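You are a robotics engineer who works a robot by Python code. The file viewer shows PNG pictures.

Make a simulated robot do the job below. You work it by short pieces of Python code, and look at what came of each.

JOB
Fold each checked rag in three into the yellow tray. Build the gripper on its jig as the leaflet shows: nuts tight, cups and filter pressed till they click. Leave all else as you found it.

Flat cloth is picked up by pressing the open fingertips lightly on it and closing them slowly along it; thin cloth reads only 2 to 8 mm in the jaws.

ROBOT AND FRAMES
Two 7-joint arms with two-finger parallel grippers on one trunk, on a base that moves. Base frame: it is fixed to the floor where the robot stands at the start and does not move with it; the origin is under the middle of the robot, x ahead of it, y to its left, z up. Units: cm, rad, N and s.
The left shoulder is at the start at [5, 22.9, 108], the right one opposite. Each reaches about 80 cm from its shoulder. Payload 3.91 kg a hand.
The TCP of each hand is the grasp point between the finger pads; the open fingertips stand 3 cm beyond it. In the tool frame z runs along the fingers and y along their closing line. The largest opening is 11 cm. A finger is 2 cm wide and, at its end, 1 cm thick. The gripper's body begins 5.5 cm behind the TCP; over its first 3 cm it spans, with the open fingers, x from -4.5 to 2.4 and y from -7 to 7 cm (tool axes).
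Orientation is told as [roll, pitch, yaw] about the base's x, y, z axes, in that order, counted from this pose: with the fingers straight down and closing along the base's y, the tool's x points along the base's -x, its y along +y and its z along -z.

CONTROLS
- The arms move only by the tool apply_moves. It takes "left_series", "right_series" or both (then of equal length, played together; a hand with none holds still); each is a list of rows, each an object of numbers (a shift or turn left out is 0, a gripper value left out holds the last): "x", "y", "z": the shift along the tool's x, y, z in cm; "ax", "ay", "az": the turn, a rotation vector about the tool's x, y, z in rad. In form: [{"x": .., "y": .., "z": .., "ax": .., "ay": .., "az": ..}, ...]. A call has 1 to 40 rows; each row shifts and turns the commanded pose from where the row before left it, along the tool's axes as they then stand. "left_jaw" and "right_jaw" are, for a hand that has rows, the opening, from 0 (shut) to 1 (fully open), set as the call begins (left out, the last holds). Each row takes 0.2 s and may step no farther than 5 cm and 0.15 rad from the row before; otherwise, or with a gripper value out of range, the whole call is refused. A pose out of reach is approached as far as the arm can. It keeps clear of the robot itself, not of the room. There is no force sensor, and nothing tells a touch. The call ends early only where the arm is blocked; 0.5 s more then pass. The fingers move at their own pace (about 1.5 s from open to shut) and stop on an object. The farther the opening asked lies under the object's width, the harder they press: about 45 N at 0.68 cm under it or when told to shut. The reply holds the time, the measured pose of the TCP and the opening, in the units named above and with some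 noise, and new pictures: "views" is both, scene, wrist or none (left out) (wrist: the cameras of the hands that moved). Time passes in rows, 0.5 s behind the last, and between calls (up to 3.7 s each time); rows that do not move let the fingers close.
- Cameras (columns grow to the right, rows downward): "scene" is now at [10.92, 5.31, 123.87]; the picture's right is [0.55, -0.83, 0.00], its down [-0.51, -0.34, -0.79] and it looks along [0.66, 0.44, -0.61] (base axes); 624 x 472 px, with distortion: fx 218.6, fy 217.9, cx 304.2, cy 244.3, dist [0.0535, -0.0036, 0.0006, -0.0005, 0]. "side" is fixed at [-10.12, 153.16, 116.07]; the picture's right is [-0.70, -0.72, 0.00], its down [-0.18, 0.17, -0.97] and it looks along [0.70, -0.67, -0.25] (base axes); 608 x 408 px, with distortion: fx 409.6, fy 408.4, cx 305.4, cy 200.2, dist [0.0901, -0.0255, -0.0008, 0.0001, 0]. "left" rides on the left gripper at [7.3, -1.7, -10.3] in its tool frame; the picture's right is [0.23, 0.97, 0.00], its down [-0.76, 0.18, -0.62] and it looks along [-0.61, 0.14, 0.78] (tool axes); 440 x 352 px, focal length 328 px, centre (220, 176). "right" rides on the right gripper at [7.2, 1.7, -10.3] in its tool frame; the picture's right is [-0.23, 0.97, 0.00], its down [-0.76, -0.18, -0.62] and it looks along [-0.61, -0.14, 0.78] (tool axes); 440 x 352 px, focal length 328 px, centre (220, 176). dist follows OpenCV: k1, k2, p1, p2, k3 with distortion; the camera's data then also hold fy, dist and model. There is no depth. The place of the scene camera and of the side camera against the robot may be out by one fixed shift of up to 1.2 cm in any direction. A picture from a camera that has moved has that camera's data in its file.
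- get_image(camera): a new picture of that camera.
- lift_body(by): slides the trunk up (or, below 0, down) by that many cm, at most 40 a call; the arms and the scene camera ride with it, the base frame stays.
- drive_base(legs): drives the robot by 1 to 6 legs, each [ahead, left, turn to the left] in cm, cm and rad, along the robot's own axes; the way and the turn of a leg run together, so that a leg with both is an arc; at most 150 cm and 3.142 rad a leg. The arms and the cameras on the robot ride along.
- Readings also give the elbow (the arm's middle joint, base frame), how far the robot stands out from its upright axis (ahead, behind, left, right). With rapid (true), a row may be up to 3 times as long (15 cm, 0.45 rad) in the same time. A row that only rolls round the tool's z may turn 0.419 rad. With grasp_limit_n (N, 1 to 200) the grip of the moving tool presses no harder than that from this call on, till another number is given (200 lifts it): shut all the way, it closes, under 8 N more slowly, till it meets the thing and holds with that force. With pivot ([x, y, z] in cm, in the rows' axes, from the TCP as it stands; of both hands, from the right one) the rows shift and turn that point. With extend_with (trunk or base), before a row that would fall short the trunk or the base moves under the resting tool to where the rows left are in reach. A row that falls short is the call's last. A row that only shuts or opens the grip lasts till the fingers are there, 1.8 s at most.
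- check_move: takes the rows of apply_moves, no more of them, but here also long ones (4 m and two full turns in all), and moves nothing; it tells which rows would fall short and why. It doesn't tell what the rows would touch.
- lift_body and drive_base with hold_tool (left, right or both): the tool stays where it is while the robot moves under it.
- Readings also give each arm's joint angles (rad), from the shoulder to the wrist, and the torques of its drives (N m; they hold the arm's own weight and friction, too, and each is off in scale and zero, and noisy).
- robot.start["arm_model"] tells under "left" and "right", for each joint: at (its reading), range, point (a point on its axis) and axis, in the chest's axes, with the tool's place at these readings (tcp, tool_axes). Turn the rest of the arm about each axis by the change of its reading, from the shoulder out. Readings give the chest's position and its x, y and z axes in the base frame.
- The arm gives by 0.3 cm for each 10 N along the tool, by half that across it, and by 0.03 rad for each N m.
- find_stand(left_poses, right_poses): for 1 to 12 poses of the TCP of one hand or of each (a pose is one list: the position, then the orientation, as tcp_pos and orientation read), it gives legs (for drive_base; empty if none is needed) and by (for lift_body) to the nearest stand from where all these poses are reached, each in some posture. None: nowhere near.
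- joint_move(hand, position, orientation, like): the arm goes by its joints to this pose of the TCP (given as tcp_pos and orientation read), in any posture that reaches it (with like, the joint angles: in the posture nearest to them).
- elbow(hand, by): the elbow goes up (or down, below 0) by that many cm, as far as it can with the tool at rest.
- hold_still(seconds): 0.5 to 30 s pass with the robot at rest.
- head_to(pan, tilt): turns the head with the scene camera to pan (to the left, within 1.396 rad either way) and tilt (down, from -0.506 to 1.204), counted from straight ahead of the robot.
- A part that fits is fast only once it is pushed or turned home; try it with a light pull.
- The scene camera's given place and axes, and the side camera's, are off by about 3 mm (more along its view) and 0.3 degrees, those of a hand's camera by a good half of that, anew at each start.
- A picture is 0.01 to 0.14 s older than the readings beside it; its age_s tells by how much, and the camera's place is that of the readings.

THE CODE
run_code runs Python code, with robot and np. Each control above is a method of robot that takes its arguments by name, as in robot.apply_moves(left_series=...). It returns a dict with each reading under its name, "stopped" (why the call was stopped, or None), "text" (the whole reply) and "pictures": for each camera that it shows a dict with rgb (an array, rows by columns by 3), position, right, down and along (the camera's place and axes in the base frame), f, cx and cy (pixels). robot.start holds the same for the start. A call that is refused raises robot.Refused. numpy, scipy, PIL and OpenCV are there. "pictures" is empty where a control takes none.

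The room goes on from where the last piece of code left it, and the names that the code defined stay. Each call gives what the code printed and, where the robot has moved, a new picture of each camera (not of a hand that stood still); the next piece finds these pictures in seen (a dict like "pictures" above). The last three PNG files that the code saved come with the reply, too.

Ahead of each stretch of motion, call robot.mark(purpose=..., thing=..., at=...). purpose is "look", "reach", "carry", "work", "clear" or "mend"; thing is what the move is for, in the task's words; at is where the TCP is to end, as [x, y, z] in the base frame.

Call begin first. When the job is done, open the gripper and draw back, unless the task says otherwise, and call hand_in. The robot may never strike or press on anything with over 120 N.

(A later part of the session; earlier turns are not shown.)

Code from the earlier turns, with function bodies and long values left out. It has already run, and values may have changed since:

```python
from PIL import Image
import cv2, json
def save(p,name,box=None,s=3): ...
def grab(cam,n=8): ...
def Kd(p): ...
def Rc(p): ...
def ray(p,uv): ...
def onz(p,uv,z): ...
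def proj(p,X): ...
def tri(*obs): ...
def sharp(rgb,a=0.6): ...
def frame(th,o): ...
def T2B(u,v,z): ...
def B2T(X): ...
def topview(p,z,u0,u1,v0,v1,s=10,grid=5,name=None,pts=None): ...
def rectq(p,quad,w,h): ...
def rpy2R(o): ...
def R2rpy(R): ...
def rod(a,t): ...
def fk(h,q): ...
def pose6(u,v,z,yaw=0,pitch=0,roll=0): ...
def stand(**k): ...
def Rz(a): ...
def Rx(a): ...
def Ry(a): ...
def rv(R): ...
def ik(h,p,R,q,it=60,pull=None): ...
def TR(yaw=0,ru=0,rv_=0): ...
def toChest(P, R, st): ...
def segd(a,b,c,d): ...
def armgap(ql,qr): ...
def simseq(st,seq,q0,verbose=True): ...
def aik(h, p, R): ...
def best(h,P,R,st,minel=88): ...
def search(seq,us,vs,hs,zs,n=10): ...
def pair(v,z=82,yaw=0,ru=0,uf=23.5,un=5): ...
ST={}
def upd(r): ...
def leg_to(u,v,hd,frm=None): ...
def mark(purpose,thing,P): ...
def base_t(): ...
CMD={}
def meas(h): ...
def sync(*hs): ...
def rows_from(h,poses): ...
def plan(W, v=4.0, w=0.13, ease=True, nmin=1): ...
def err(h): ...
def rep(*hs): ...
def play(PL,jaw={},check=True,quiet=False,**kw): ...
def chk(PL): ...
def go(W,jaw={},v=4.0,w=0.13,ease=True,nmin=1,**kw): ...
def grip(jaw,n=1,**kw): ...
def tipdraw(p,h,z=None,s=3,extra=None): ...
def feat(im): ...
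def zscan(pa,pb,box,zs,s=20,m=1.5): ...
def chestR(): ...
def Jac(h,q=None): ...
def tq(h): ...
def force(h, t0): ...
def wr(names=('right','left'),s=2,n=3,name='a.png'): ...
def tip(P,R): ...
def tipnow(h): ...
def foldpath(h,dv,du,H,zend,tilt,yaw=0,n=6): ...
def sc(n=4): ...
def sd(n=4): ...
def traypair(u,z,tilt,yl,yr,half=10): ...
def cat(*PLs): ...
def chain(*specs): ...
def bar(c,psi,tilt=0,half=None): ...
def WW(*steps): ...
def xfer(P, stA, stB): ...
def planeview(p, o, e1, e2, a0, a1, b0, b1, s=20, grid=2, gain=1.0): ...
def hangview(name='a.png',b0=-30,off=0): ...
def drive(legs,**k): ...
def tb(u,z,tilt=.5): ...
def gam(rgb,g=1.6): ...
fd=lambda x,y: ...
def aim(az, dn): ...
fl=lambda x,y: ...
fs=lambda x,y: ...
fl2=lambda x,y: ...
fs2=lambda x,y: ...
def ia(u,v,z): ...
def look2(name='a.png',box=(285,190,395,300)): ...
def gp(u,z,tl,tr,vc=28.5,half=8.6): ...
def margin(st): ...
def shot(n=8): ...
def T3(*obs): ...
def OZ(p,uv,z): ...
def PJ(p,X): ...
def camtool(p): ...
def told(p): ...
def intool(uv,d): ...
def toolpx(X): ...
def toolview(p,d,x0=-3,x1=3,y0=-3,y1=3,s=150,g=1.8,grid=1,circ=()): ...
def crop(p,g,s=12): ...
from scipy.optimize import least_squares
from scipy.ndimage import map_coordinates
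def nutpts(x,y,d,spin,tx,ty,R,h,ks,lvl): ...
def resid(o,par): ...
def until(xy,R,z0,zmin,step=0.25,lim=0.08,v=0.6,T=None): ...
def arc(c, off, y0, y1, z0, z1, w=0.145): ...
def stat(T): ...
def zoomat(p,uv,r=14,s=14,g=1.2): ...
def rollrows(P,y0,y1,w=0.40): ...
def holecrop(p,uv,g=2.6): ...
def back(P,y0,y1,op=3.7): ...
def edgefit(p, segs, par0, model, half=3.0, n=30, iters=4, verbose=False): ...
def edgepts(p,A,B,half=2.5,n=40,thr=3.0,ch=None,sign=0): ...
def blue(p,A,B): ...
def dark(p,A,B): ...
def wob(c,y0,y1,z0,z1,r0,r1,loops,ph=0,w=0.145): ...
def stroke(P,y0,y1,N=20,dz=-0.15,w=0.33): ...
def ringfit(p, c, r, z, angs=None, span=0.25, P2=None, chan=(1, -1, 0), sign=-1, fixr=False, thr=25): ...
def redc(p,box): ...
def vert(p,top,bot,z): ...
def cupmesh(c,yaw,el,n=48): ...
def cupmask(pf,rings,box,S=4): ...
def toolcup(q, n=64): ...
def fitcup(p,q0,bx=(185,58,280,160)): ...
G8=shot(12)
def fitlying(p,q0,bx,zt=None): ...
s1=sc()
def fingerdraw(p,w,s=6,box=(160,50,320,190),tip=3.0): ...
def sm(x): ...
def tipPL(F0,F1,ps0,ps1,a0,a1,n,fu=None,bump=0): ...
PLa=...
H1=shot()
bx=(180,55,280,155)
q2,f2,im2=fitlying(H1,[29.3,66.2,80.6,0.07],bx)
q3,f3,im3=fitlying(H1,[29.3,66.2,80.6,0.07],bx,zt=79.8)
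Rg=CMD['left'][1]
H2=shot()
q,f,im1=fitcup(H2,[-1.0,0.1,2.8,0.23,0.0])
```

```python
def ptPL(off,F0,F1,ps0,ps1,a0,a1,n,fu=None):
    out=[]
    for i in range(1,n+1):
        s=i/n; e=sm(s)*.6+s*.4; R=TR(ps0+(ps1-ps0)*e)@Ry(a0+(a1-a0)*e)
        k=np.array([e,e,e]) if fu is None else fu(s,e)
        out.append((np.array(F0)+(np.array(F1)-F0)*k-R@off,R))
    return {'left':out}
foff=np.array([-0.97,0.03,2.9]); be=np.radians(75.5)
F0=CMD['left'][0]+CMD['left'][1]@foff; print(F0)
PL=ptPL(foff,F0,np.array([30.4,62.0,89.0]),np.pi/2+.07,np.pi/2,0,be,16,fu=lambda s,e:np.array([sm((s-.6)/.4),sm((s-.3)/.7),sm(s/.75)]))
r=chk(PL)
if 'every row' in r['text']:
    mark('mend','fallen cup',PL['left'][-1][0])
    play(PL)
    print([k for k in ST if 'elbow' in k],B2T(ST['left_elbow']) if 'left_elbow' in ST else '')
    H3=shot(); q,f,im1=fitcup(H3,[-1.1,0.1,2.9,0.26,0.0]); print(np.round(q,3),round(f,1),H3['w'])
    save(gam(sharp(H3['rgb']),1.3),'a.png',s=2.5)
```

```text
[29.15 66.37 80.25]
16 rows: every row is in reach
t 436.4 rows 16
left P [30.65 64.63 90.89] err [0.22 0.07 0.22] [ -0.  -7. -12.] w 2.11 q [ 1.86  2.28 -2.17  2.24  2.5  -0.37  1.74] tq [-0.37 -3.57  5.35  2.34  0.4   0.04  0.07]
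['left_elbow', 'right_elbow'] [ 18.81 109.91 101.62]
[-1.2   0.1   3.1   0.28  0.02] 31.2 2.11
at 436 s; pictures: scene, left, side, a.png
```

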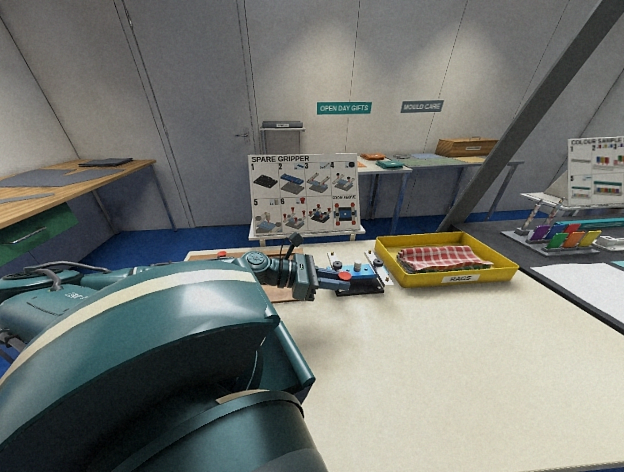

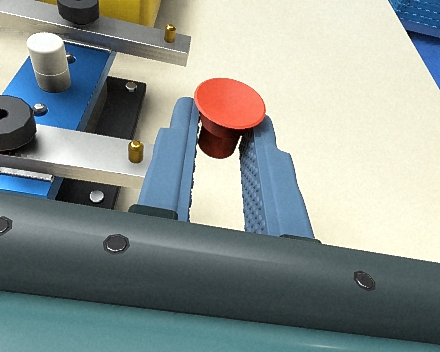

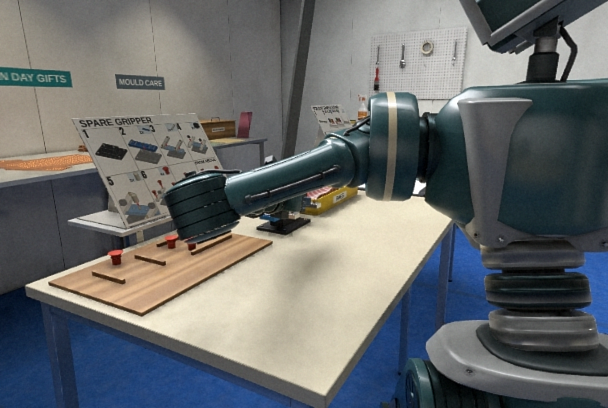

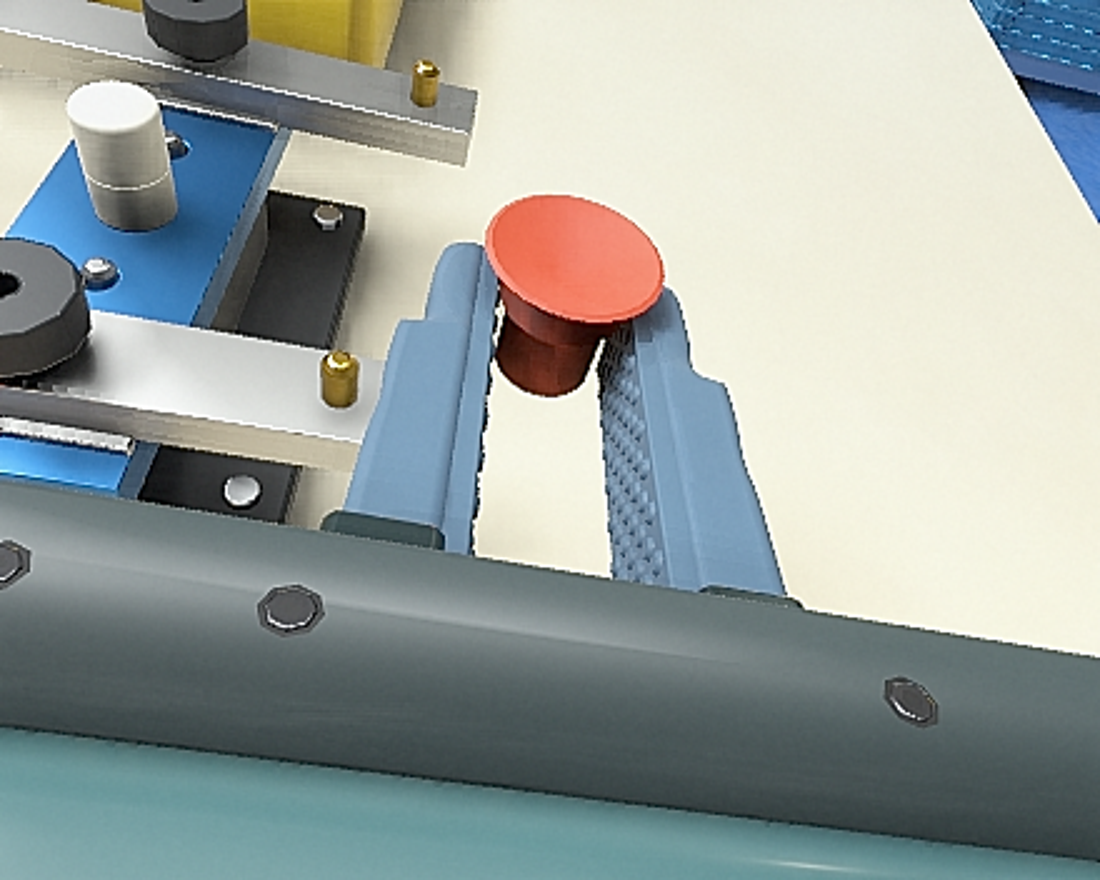

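```python
S3=sc(16)
print(S3['position'],s1['position'])
print('nipple z87.2',OZ(H3,(135.6,142.8),87.2),' H1',OZ(H1,(46.4,29.3),87.2),T3((H3,(135.6,142.8)),(H1,(46.4,29.3))))
box=(322,255,372,300)
def crop(p,box,s,g=1.2): return cv2.resize(gam(p['rgb'],g)[box[1]:box[3],box[0]:box[2]].clip(0,255).astype(np.uint8),None,fx=s,fy=s,interpolation=cv2.INTER_CUBIC)
Image.fromarray(np.hstack([crop(s1,box,16),crop(S3,box,16)])).save('a.png')
Image.fromarray(crop(H3,(120,130,155,170),20)).save('b.png')
Pt,Rt=told(H3); print(Pt,Rt)
for q in [np.array([-1.1,.11,2.95,.27,0]),np.array([-.94,.08,2.7,.25,0])]:
    rings,a=toolcup(q); foot=Pt+Rt@q[:3]; rim=Pt+Rt@(q[:3]+a*2.65); print(foot,rim,Rt@a,PJ(S3,rim))
print(PJ(s1,(34.4,61.3,87.2)),PJ(s1,(34.4,61.3,86.6)))
```

```text
[ 22.61  84.62 125.56] [ 22.61  84.63 125.49]
nipple z87.2 [34.43 61.27 87.2 ]  H1 [34.48 61.27 87.2 ] (array([34.45, 61.27, 87.21]), [array([-0.3, -0.2]), array([1. , 0.4])])
[30.58 64.57 90.87] [[-0.01 -1.   -0.01]
 [-0.25  0.01 -0.97]
 [ 0.97 -0.01 -0.25]]
[30.46 61.99 89.07] [30.44 62.03 91.72] [-0.01  0.02  1.  ] [341.97 276.35]
[30.49 62.19 89.29] [30.47 62.18 91.94] [-0.01 -0.    1.  ] [341.4 275.6]
[339.3  279.52] [339.12 281.26]
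at 436 s; pictures: a.png, b.png
```

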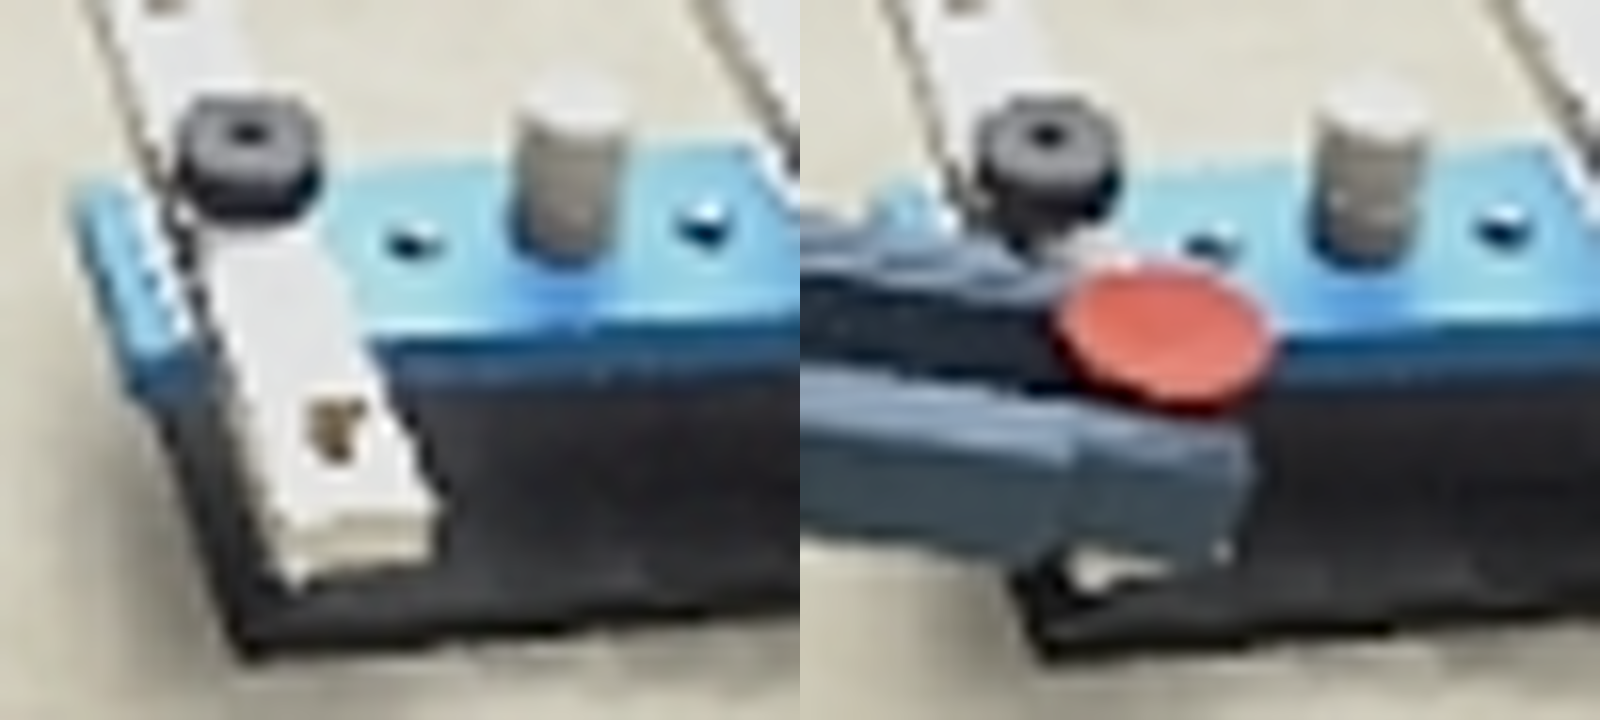

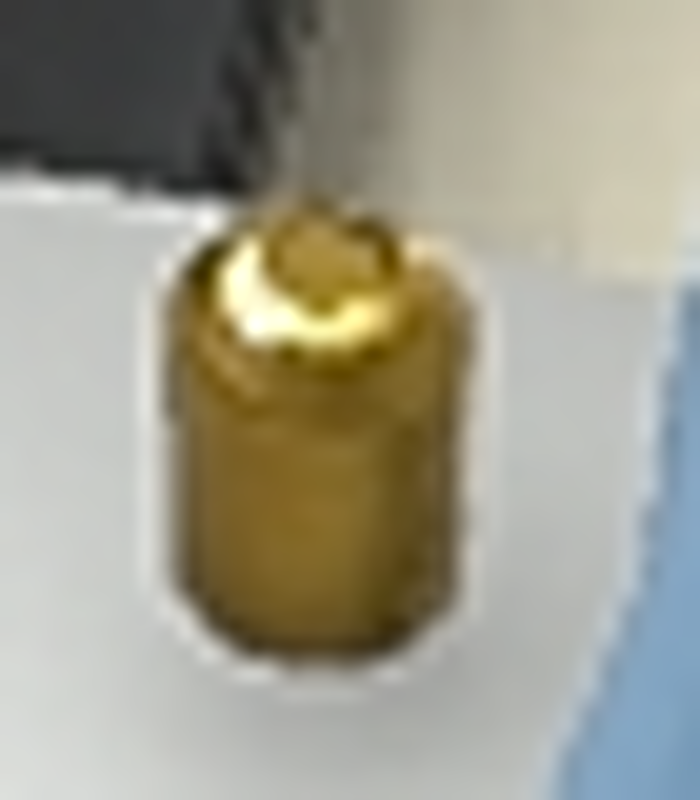

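```python
P,Rn=CMD['left']; qh=np.array([-.92,.08,2.67,.25,0])
Ph=P+np.array([3.92,-0.96,-1.6]); print(Ph)
mark('carry','cup',Ph)
go({'left':[(P+np.array([3.0,-.75,-.8]),Rn),(Ph,Rn)]},v=1.2)
T0=tq('left')
H4=shot(); q,f,im1=fitcup(H4,[-1.1,0.1,2.9,0.26,0.0]); print(np.round(q,3),round(f,1),H4['w'])
Pt,Rt=told(H4); print('foot',Pt+Rt@qh[:3], 'pred tip px',PJ(H4,(34.41,61.26,87.2)),'base',PJ(H4,(34.41,61.26,86.1)))
Image.fromarray(crop(H4,(170,70,280,190),8,1.5)).save('a.png')
```

```text
[34.35 63.6  89.07]
t 437.8 rows 6
left P [34.56 63.54 89.28] err [ 0.21 -0.06  0.21] [  2.  -5. -13.] w 2.11 q [ 1.98  2.2  -2.25  2.07  2.54 -0.43  1.69] tq [ 1.53 -4.8   5.93  2.45  0.42  0.06  0.  ]
[-1.14  0.08  2.96  0.28  0.02] 30.1 2.11
foot [34.37 61.12 87.7 ] pred tip px [214.26 151.78] base [209.88 165.74]
at 438 s; pictures: scene, left, side, a.png
```

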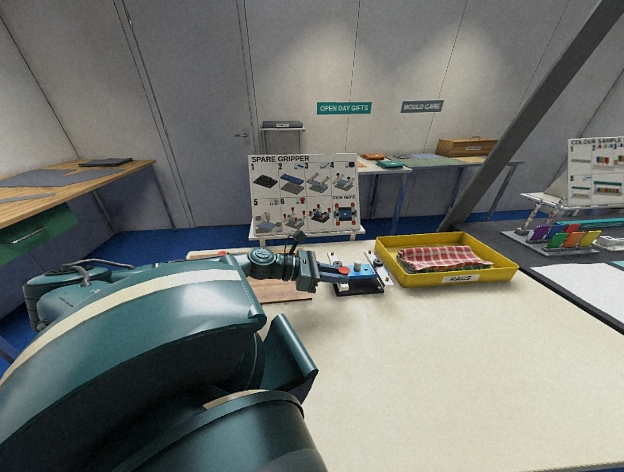

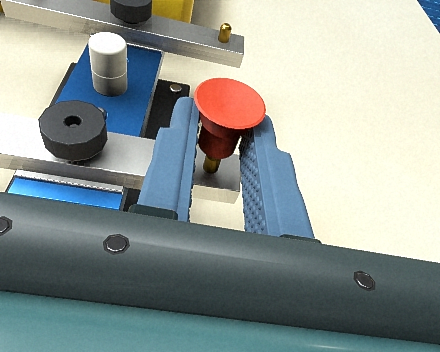

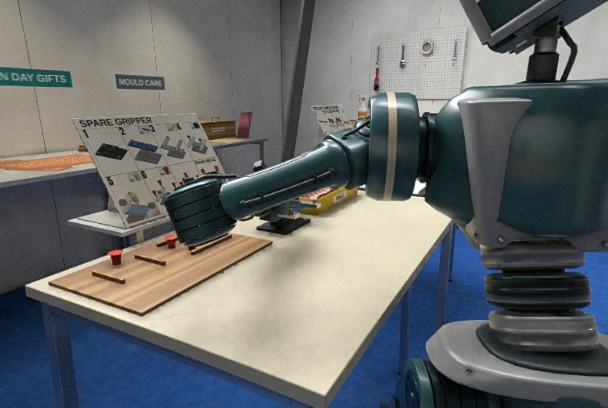

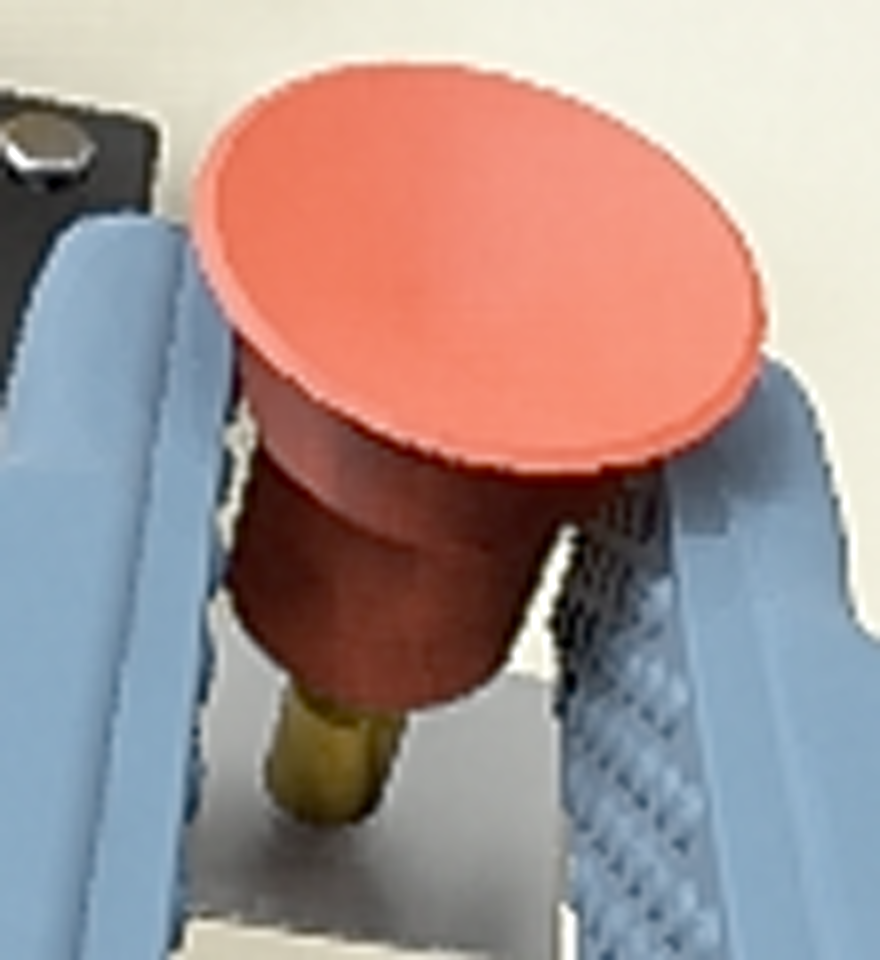

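```python
print(OZ(H3,(135.7,158.1),86.1),OZ(H4,(210.25,167.9),86.1),T3((H3,(135.7,158.1)),(H4,(210.25,167.9))))
S4=sc(8)
mark('work','cup',(34.38,63.76,87.4))
xy=(Ph[0]+.03,Ph[1]+.16)
until(xy,Rn,88.45,87.6,step=.3,lim=.30,v=.5,T=T0)
H5=shot(); S5=sc(8)
Image.fromarray(crop(H5,(120,60,300,210),6,1.5)).save('a.png')
box=(320,245,400,300)
Image.fromarray(np.hstack([crop(S4,box,10),crop(S5,box,10)])).save('b.png')
```

```text
[34.39 61.4  86.1 ] [34.38 61.39 86.1 ] (array([34.39, 61.41, 86.12]), [array([ 0., -0.]), array([-0.,  0.])])
cmd z 88.45 meas [34.53 63.8  88.7 ] err [0.15 0.04 0.25] [  2.  -5. -11.] F [-0.27  0.68  1.42] w 2.11 t7 -0.06
cmd z 88.15 meas [34.51 63.75 88.47] err [ 0.13 -0.01  0.32] [ -0.  -6. -14.] F [-0.25 -2.28  2.77] w 2.11 t7 -0.06
at 440 s; pictures: scene, left, side, a.png, b.png
```

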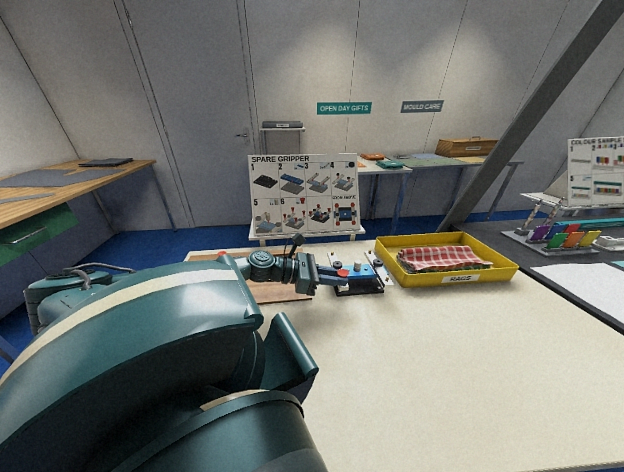

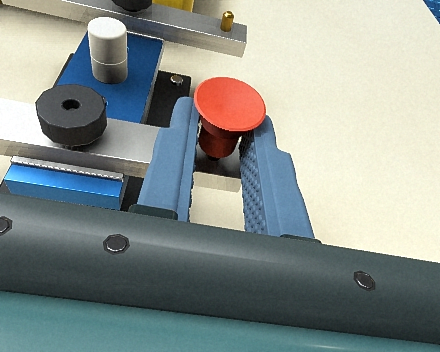

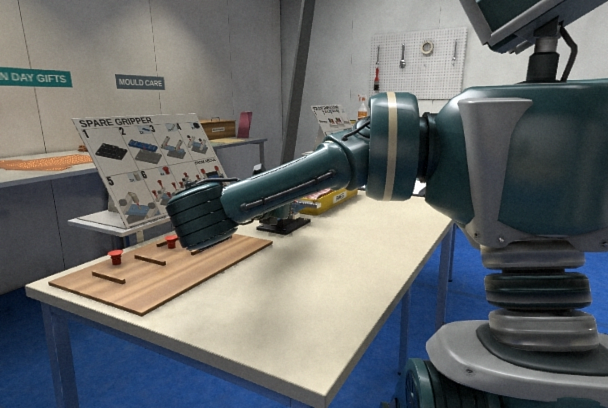

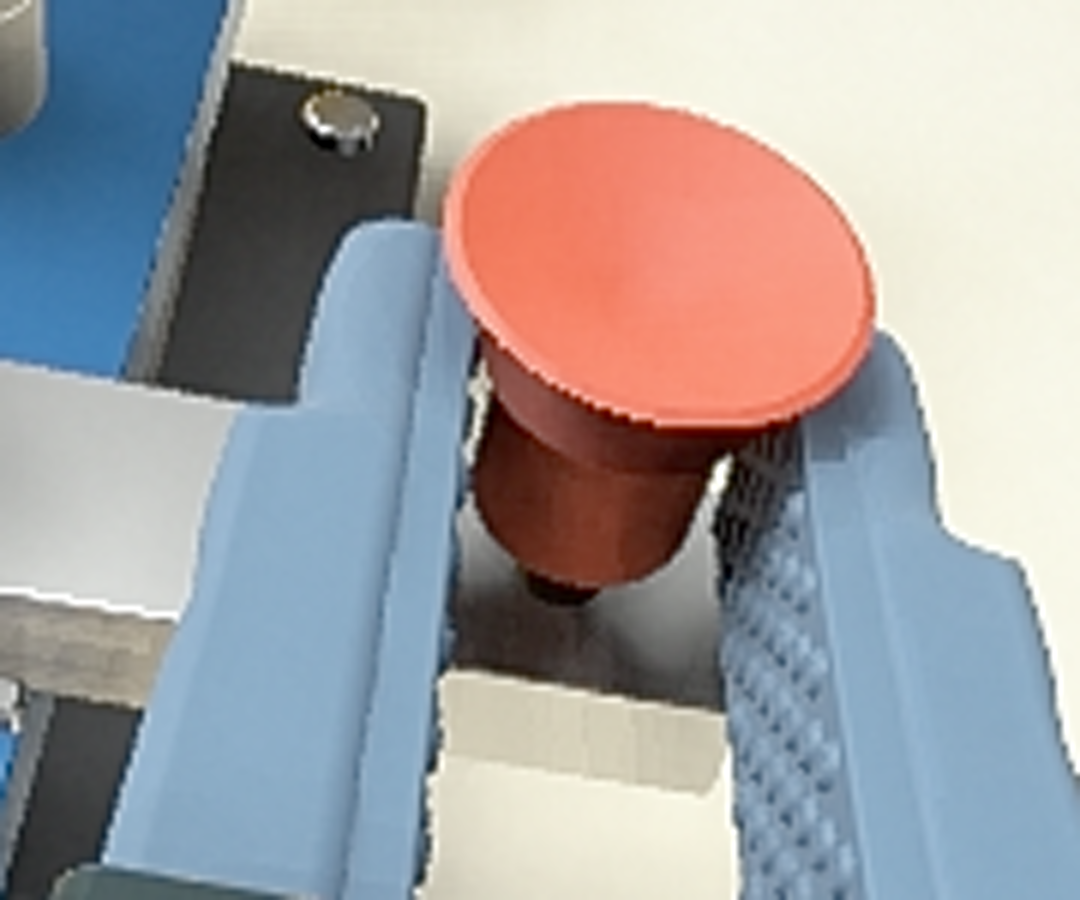

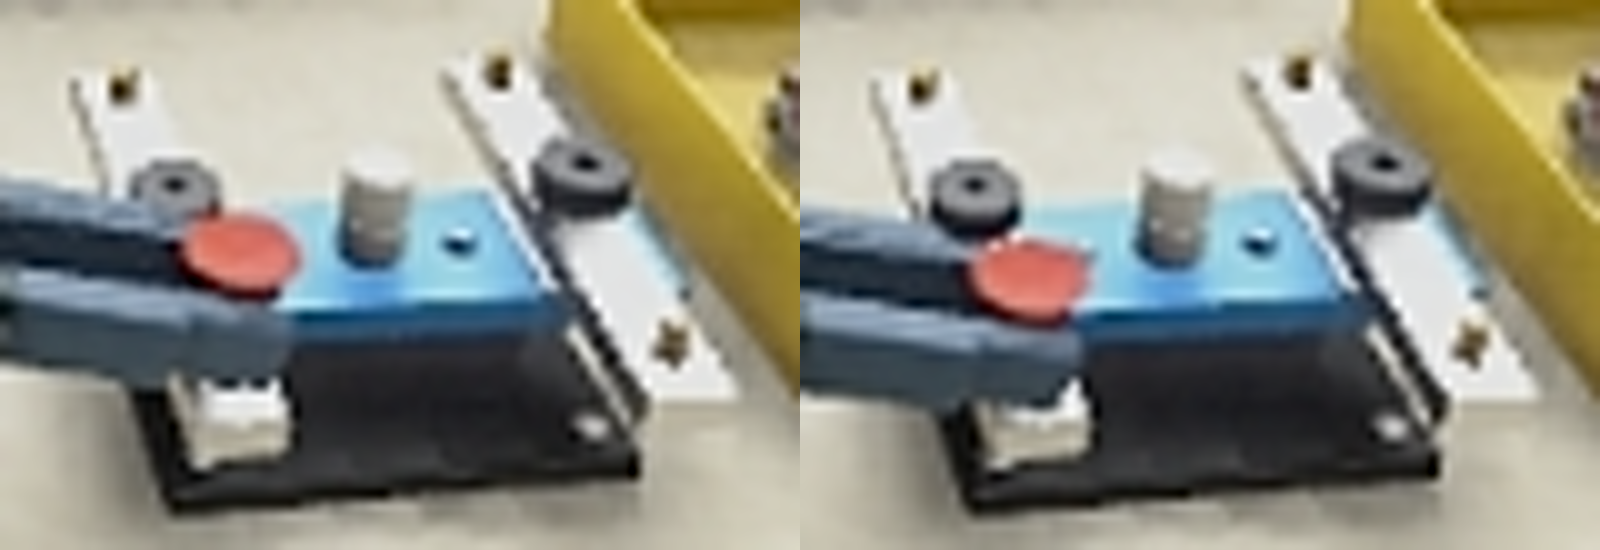

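```python
a=topview(H4,86.1,30,44,56,66,s=50,grid=1); b=topview(H5,86.1,30,44,56,66,s=50,grid=1)
Image.fromarray(np.hstack([a,b])).save('a.png')
a=topview(H4,86.1,30,44,44,54,s=50,grid=1); b=topview(H5,86.1,30,44,44,54,s=50,grid=1)
Image.fromarray(np.hstack([a,b])).save('b.png')
q,f,im1=fitcup(H5,[-1.1,0.1,2.9,0.26,0.0]); print(np.round(q,3),round(f,1),H5['w'])
Pt,Rt=told(H5); print('foot',Pt+Rt@qh[:3])
d=np.abs(S5['rgb'].astype(float)-S4['rgb']).mean(-1)
box=(320,245,400,300)
g4=crop(S4,box,12).mean(-1); g5=crop(S5,box,12).mean(-1)
Image.fromarray(np.dstack([g4,g5,g5]).astype(np.uint8)).save('c.png')
```

```text
[-1.07  0.03  2.91  0.31  0.05] 56.8 2.11
foot [34.34 61.31 86.9 ]
at 440 s; pictures: a.png, b.png, c.png
```

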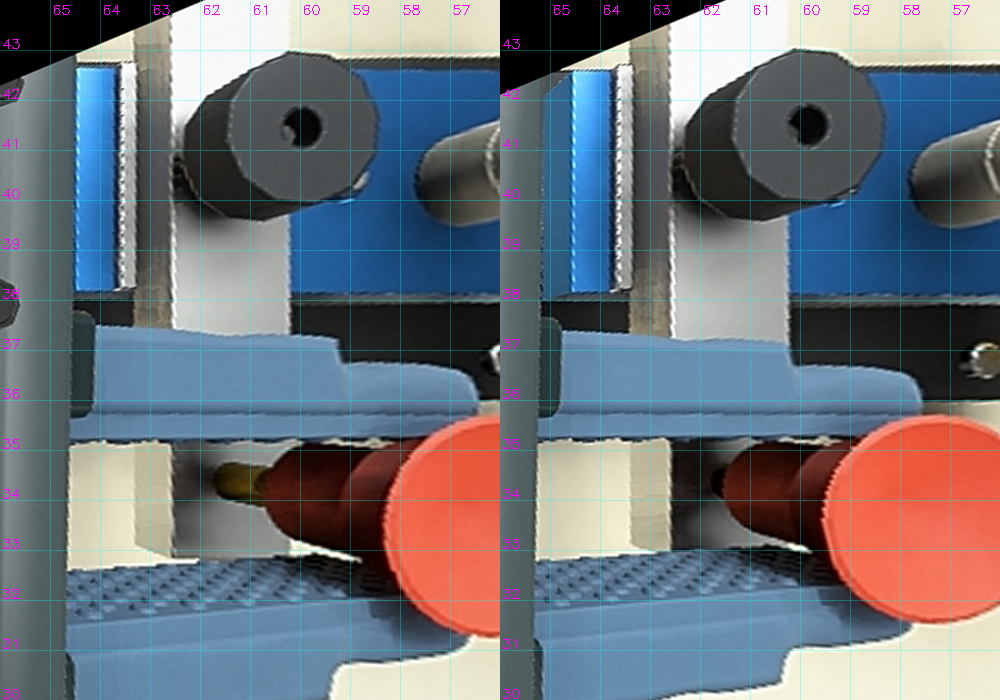

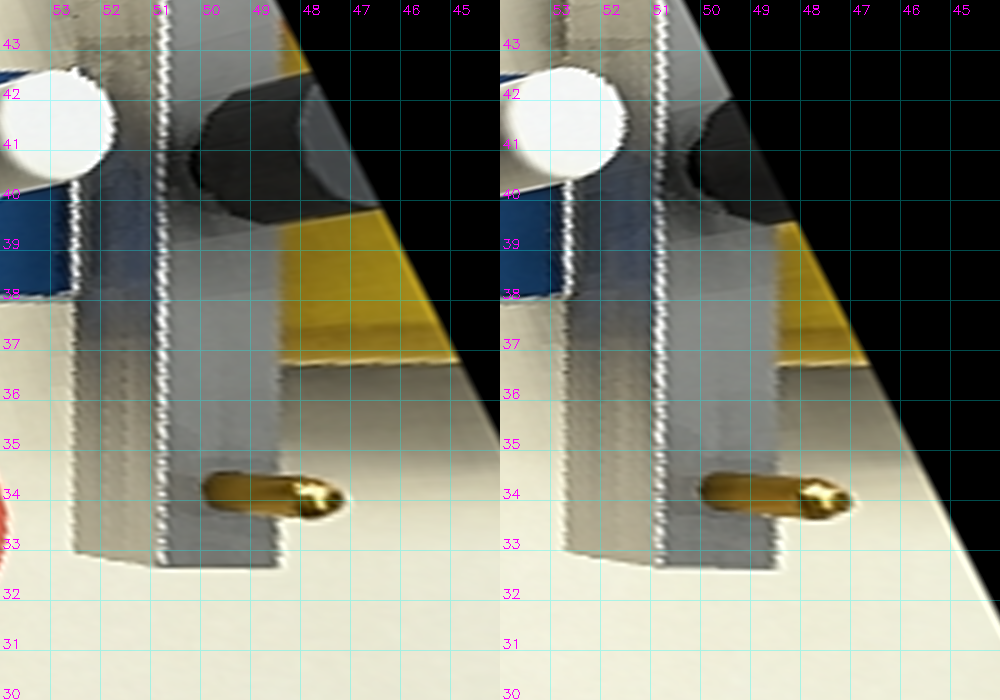

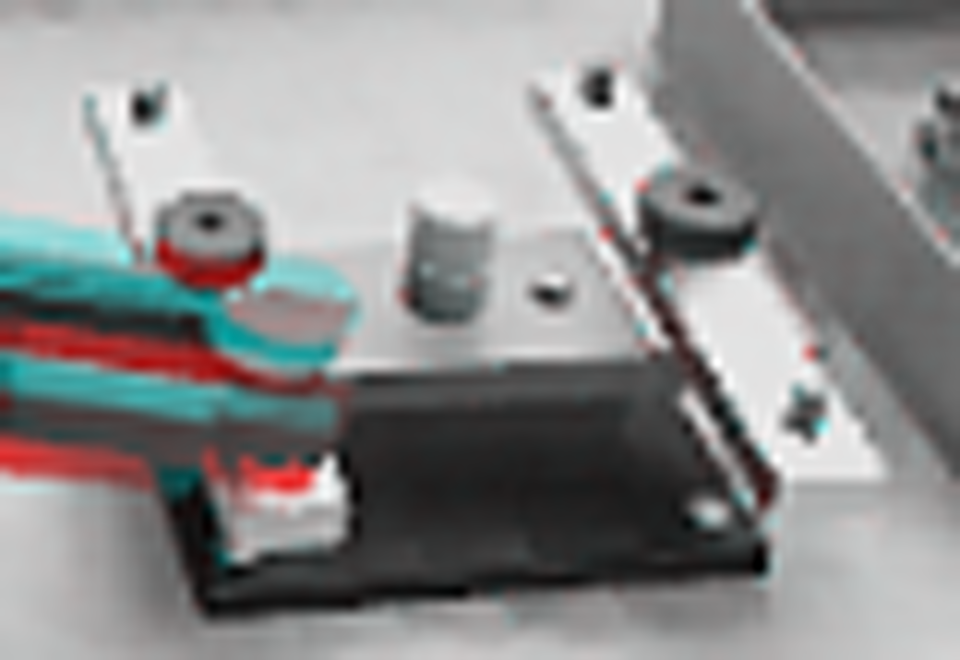

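```python
xy=(xy[0]+.04,xy[1]+.08)
until(xy,Rn,87.95,87.55,step=.2,lim=.48,v=.4,T=T0)
H6=shot(); S6=sc(8)
Image.fromarray(crop(H6,(120,60,300,210),6,1.5)).save('a.png')
def diff(Sa,Sb,box=(320,240,400,300),s=12):
    g4=crop(Sa,box,s).mean(-1); g5=crop(Sb,box,s).mean(-1); return np.dstack([g4,g5,g5]).astype(np.uint8)
Image.fromarray(diff(S4,S6)).save('c.png')
Pt,Rt=told(H6); print('foot',Pt+Rt@qh[:3])
```

```text
cmd z 87.95 meas [34.54 63.8  88.41] err [ 0.12 -0.05  0.46] [ -1.  -6. -14.] F [-1.63 -1.09  4.17] w 2.11 t7 -0.04
cmd z 87.75 meas [34.57 63.85 88.02] err [0.15 0.01 0.27] [ -0.  -5. -12.] F [-1.09 -0.98  1.93] w 2.11 t7 -0.02
cmd z 87.55 meas [34.56 63.84 87.93] err [ 0.14 -0.    0.38] [ -0.  -5. -14.] F [-2.3  -0.48  4.55] w 2.11 t7 -0.08
foot [34.38 61.43 86.37]
at 441 s; pictures: scene, left, side, a.png, c.png
```

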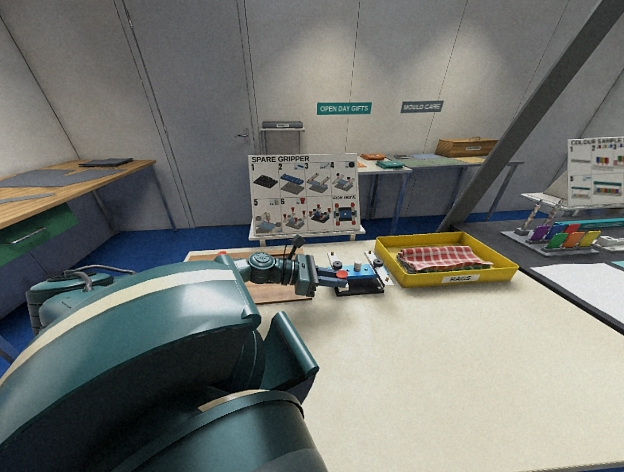

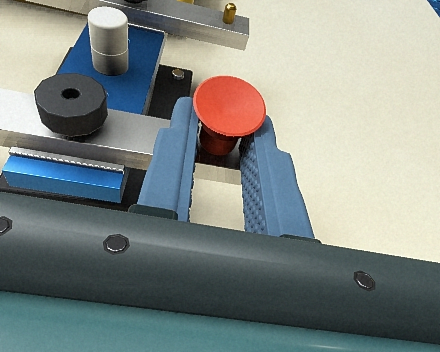

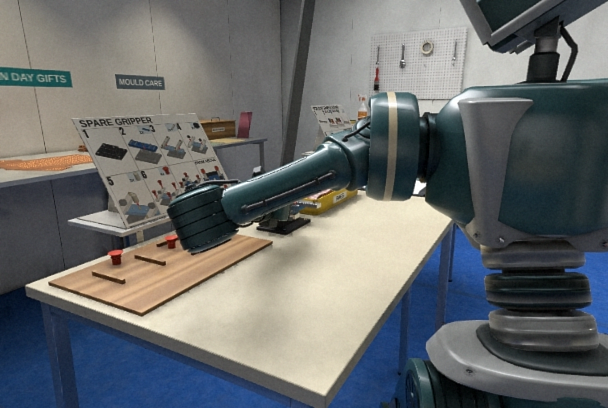

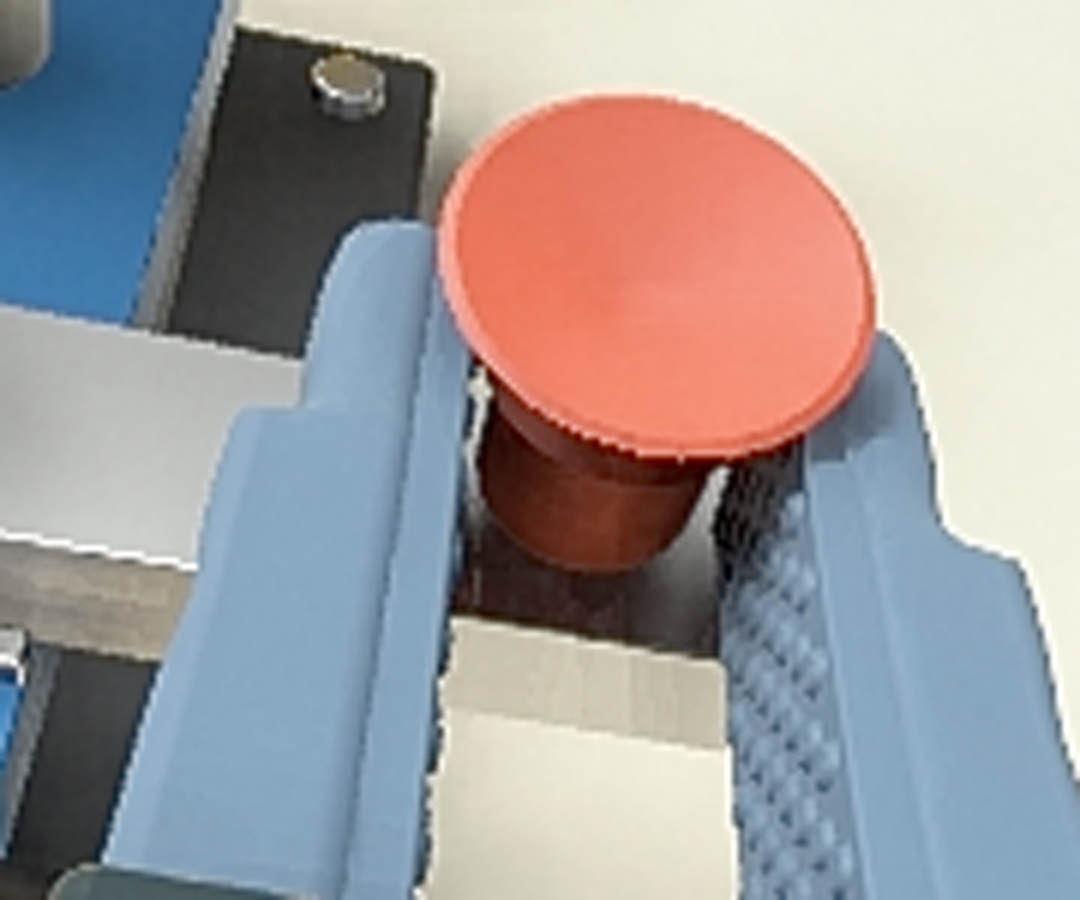

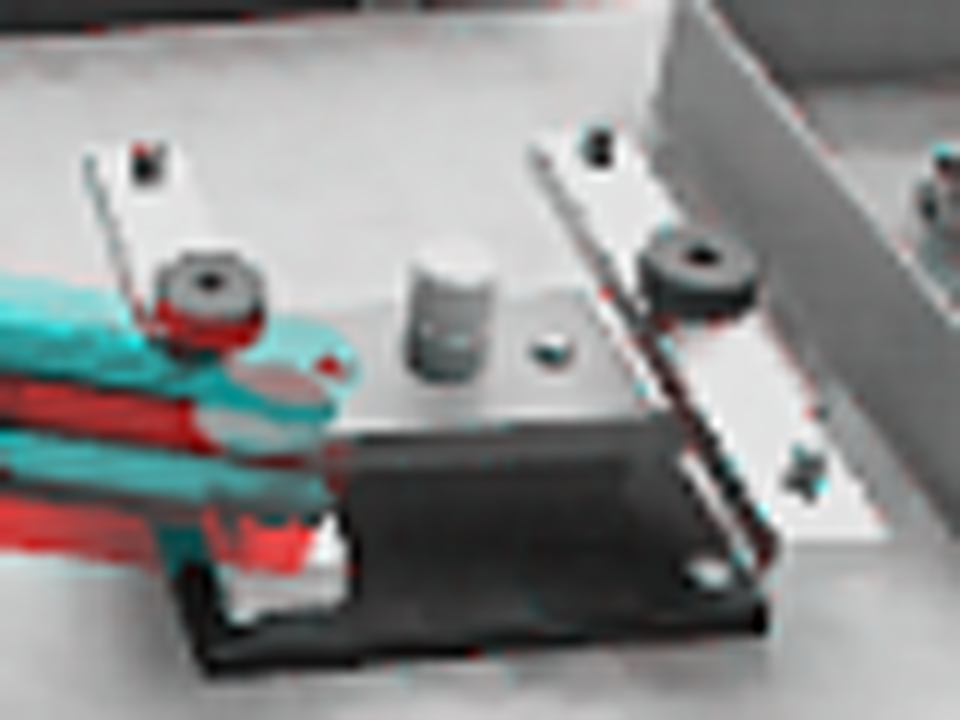

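```python
def rimfit(p,q0,r=1.5,fixr=True,P2=None,show=False):
    # q: rim centre xyz (tool), el, az ; edge of the bright top face in red channel / redness
    P2=P2 or toolpx
    rgb=cv2.GaussianBlur(np.asarray(p['rgb'],np.float32),(0,0),0.5)
    feat=np.minimum(rgb[...,0]-rgb[...,1],110)+np.where(rgb[...,0]>rgb[...,1]+25,rgb[...,0],rgb[...,0]*0+60)*0.0
    fR=rgb[...,0]
    def ring(q,t,rr):
        a=np.array([np.cos(q[3])*np.cos(q[4]),np.cos(q[3])*np.sin(q[4]),-np.sin(q[3])]); e1=np.cross(a,[0,1.,0]); e1/=np.linalg.norm(e1); e2=np.cross(a,e1)
        return np.array(q[:3])+rr*(np.cos(t)[:,None]*e1+np.sin(t)[:,None]*e2)
    t=np.linspace(0,2*np.pi,72,endpoint=False); q=np.array(q0,float)
    for it,span in enumerate([6,3,2]):
        uv=P2(ring(q,t,r)); c=uv.mean(0); tg=np.roll(uv,-1,0)-np.roll(uv,1,0); nn=np.c_[tg[:,1],-tg[:,0]]; nn/=np.linalg.norm(nn,axis=1)[:,None]; nn*=np.sign(((uv-c)*nn).sum(1))[:,None]
        o=np.arange(-span,span,.1); pts=[];idx=[]
        for i in range(len(t)):
            s=uv[i]+o[:,None]*nn[i]-.5
            g1=-np.gradient(map_coordinates(rgb[...,0]-rgb[...,1],[s[:,1],s[:,0]],order=3),o); g2=-np.gradient(map_coordinates(fR,[s[:,1],s[:,0]],order=3),o)
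            near=nn[i][1]>0.5
            g=g2 if near else g1; j=np.argmax(g)
            if 0<j<len(o)-1 and g[j]>8: pts.append(s[j]+.5); idx.append(i)
        pts=np.array(pts)
        f=least_squares(lambda q:((P2(ring(q,t[idx],r))-pts)*nn[idx]).sum(1),q,loss='cauchy',f_scale=.3); q=f.x
    return q,len(pts),float(np.median(np.abs(f.fun))),pts
for k in ['H2','H3','H4','H5','H6']:
    p=globals()[k]; q,n,res,pts=rimfit(p,[1.5,.1,2.1,.27 if k!='H6' else .4,0]); a=np.array([np.cos(q[3])*np.cos(q[4]),np.cos(q[3])*np.sin(q[4]),-np.sin(q[3])])
    Pt,Rt=told(p); print(k,np.round(q,3).tolist(),n,round(res,2),'foot tool',q[:3]-2.62*a,'world foot',Pt+Rt@(q[:3]-2.62*a),'axis',Rt@a)
im=crop(H6,(180,65,280,165),9,1.5).copy()
for u in pts: cv2.circle(im,(int((u[0]-180)*9),int((u[1]-65)*9)),2,(0,255,0),-1)
Image.fromarray(im).save('a.png')
```

```text
H2 [1.559, 0.078, 2.002, 0.244, -0.001] 72 0.1 foot tool [-0.98  0.08  2.64] world foot [29.25 66.36 80.72] axis [ 0.06 -0.97  0.24]
H3 [1.555, 0.075, 1.978, 0.251, 0.002] 72 0.09 foot tool [-0.98  0.07  2.63] world foot [30.5  62.27 89.26] axis [-0.01 -0.    1.  ]
H4 [1.559, 0.074, 1.971, 0.251, 0.001] 72 0.08 foot tool [-0.98  0.07  2.62] world foot [34.38 61.18 87.65] axis [-0.01 -0.    1.  ]
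H5 [1.559, 0.072, 1.897, 0.309, 0.005] 72 0.1 foot tool [-0.94  0.06  2.69] world foot [34.37 61.29 86.87] axis [-0.01  0.06  1.  ]
H6 [1.533, 0.059, 1.763, 0.434, -0.011] 72 0.1 foot tool [-0.84  0.09  2.86] world foot [34.38 61.23 86.39] axis [0.01 0.18 0.98]
at 441 s; pictures: a.png
```

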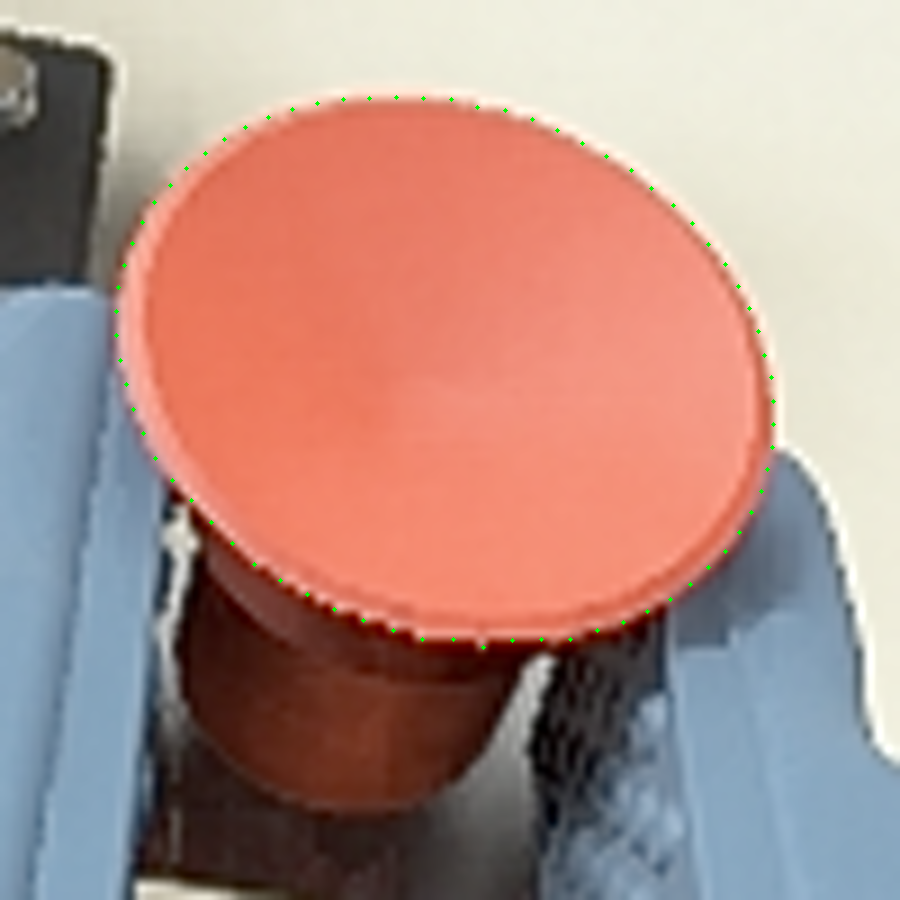

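```python
mark('work','cup',(xy[0],xy[1]-.25,89.3))
go({'left':[((xy[0],xy[1]-.25,87.75),Rn)]},v=.3)
go({'left':[((xy[0],xy[1]-.25,87.75),Rn)]},{'left':3.7},nmin=2)
go({'left':[((xy[0],xy[1]-.25,89.25),Rn)]},v=.8)
T0=tq('left')
H7=shot(); S7=sc(8)
def cuppose(p,q0,lab=''):
    q,n,res,pts=rimfit(p,q0); a=np.array([np.cos(q[3])*np.cos(q[4]),np.cos(q[3])*np.sin(q[4]),-np.sin(q[3])])
    Pt,Rt=told(p); print(lab,np.round(q,3).tolist(),n,round(res,2),'rim',Pt+Rt@q[:3],'foot',Pt+Rt@(q[:3]-2.62*a),'axis',Rt@a); return q,Pt+Rt@q[:3],Rt@a
def q_for(p,rim,axis=(0,0,1.)):
    Pt,Rt=told(p); c=Rt.T@(np.array(rim)-Pt); a=Rt.T@np.array(axis); return [*c,np.arcsin(-a[2]),np.arctan2(a[1],a[0])]
cuppose(H7,q_for(H7,(34.38,61.35,88.95)))
Image.fromarray(crop(H7,(120,60,300,230),6,1.5)).save('a.png')
```

```text
t 442.3 rows 3
left P [34.58 63.69 87.88] err [0.16 0.1  0.13] [  4.  -4. -11.] w 2.11 q [ 2.02  2.21 -2.31  2.05  2.55 -0.44  1.65] tq [ 1.84 -5.72  6.6   2.68  0.45  0.35  0.02]
t 443.1 rows 2
left P [34.65 63.58 88.  ] err [ 0.23 -0.02  0.25] [  4.  -4. -13.] w 3.7 q [ 2.01  2.21 -2.31  2.05  2.55 -0.43  1.66] tq [ 1.23 -4.29  5.41  2.72  0.43  0.03  0.  ]
t 444.2 rows 4
left P [34.63 63.62 89.45] err [0.21 0.03 0.2 ] [  4.  -4. -11.] w 3.7 q [ 1.97  2.2  -2.24  2.07  2.54 -0.43  1.7 ] tq [ 0.94 -4.84  5.81  2.33  0.4   0.13  0.03]
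 [-0.197, 0.18, 2.591, 0.26, -0.007] 65 0.09 rim [34.37 61.1  88.59] foot [34.36 61.09 85.97] axis [0. 0. 1.]
at 444 s; pictures: scene, left, side, a.png
```

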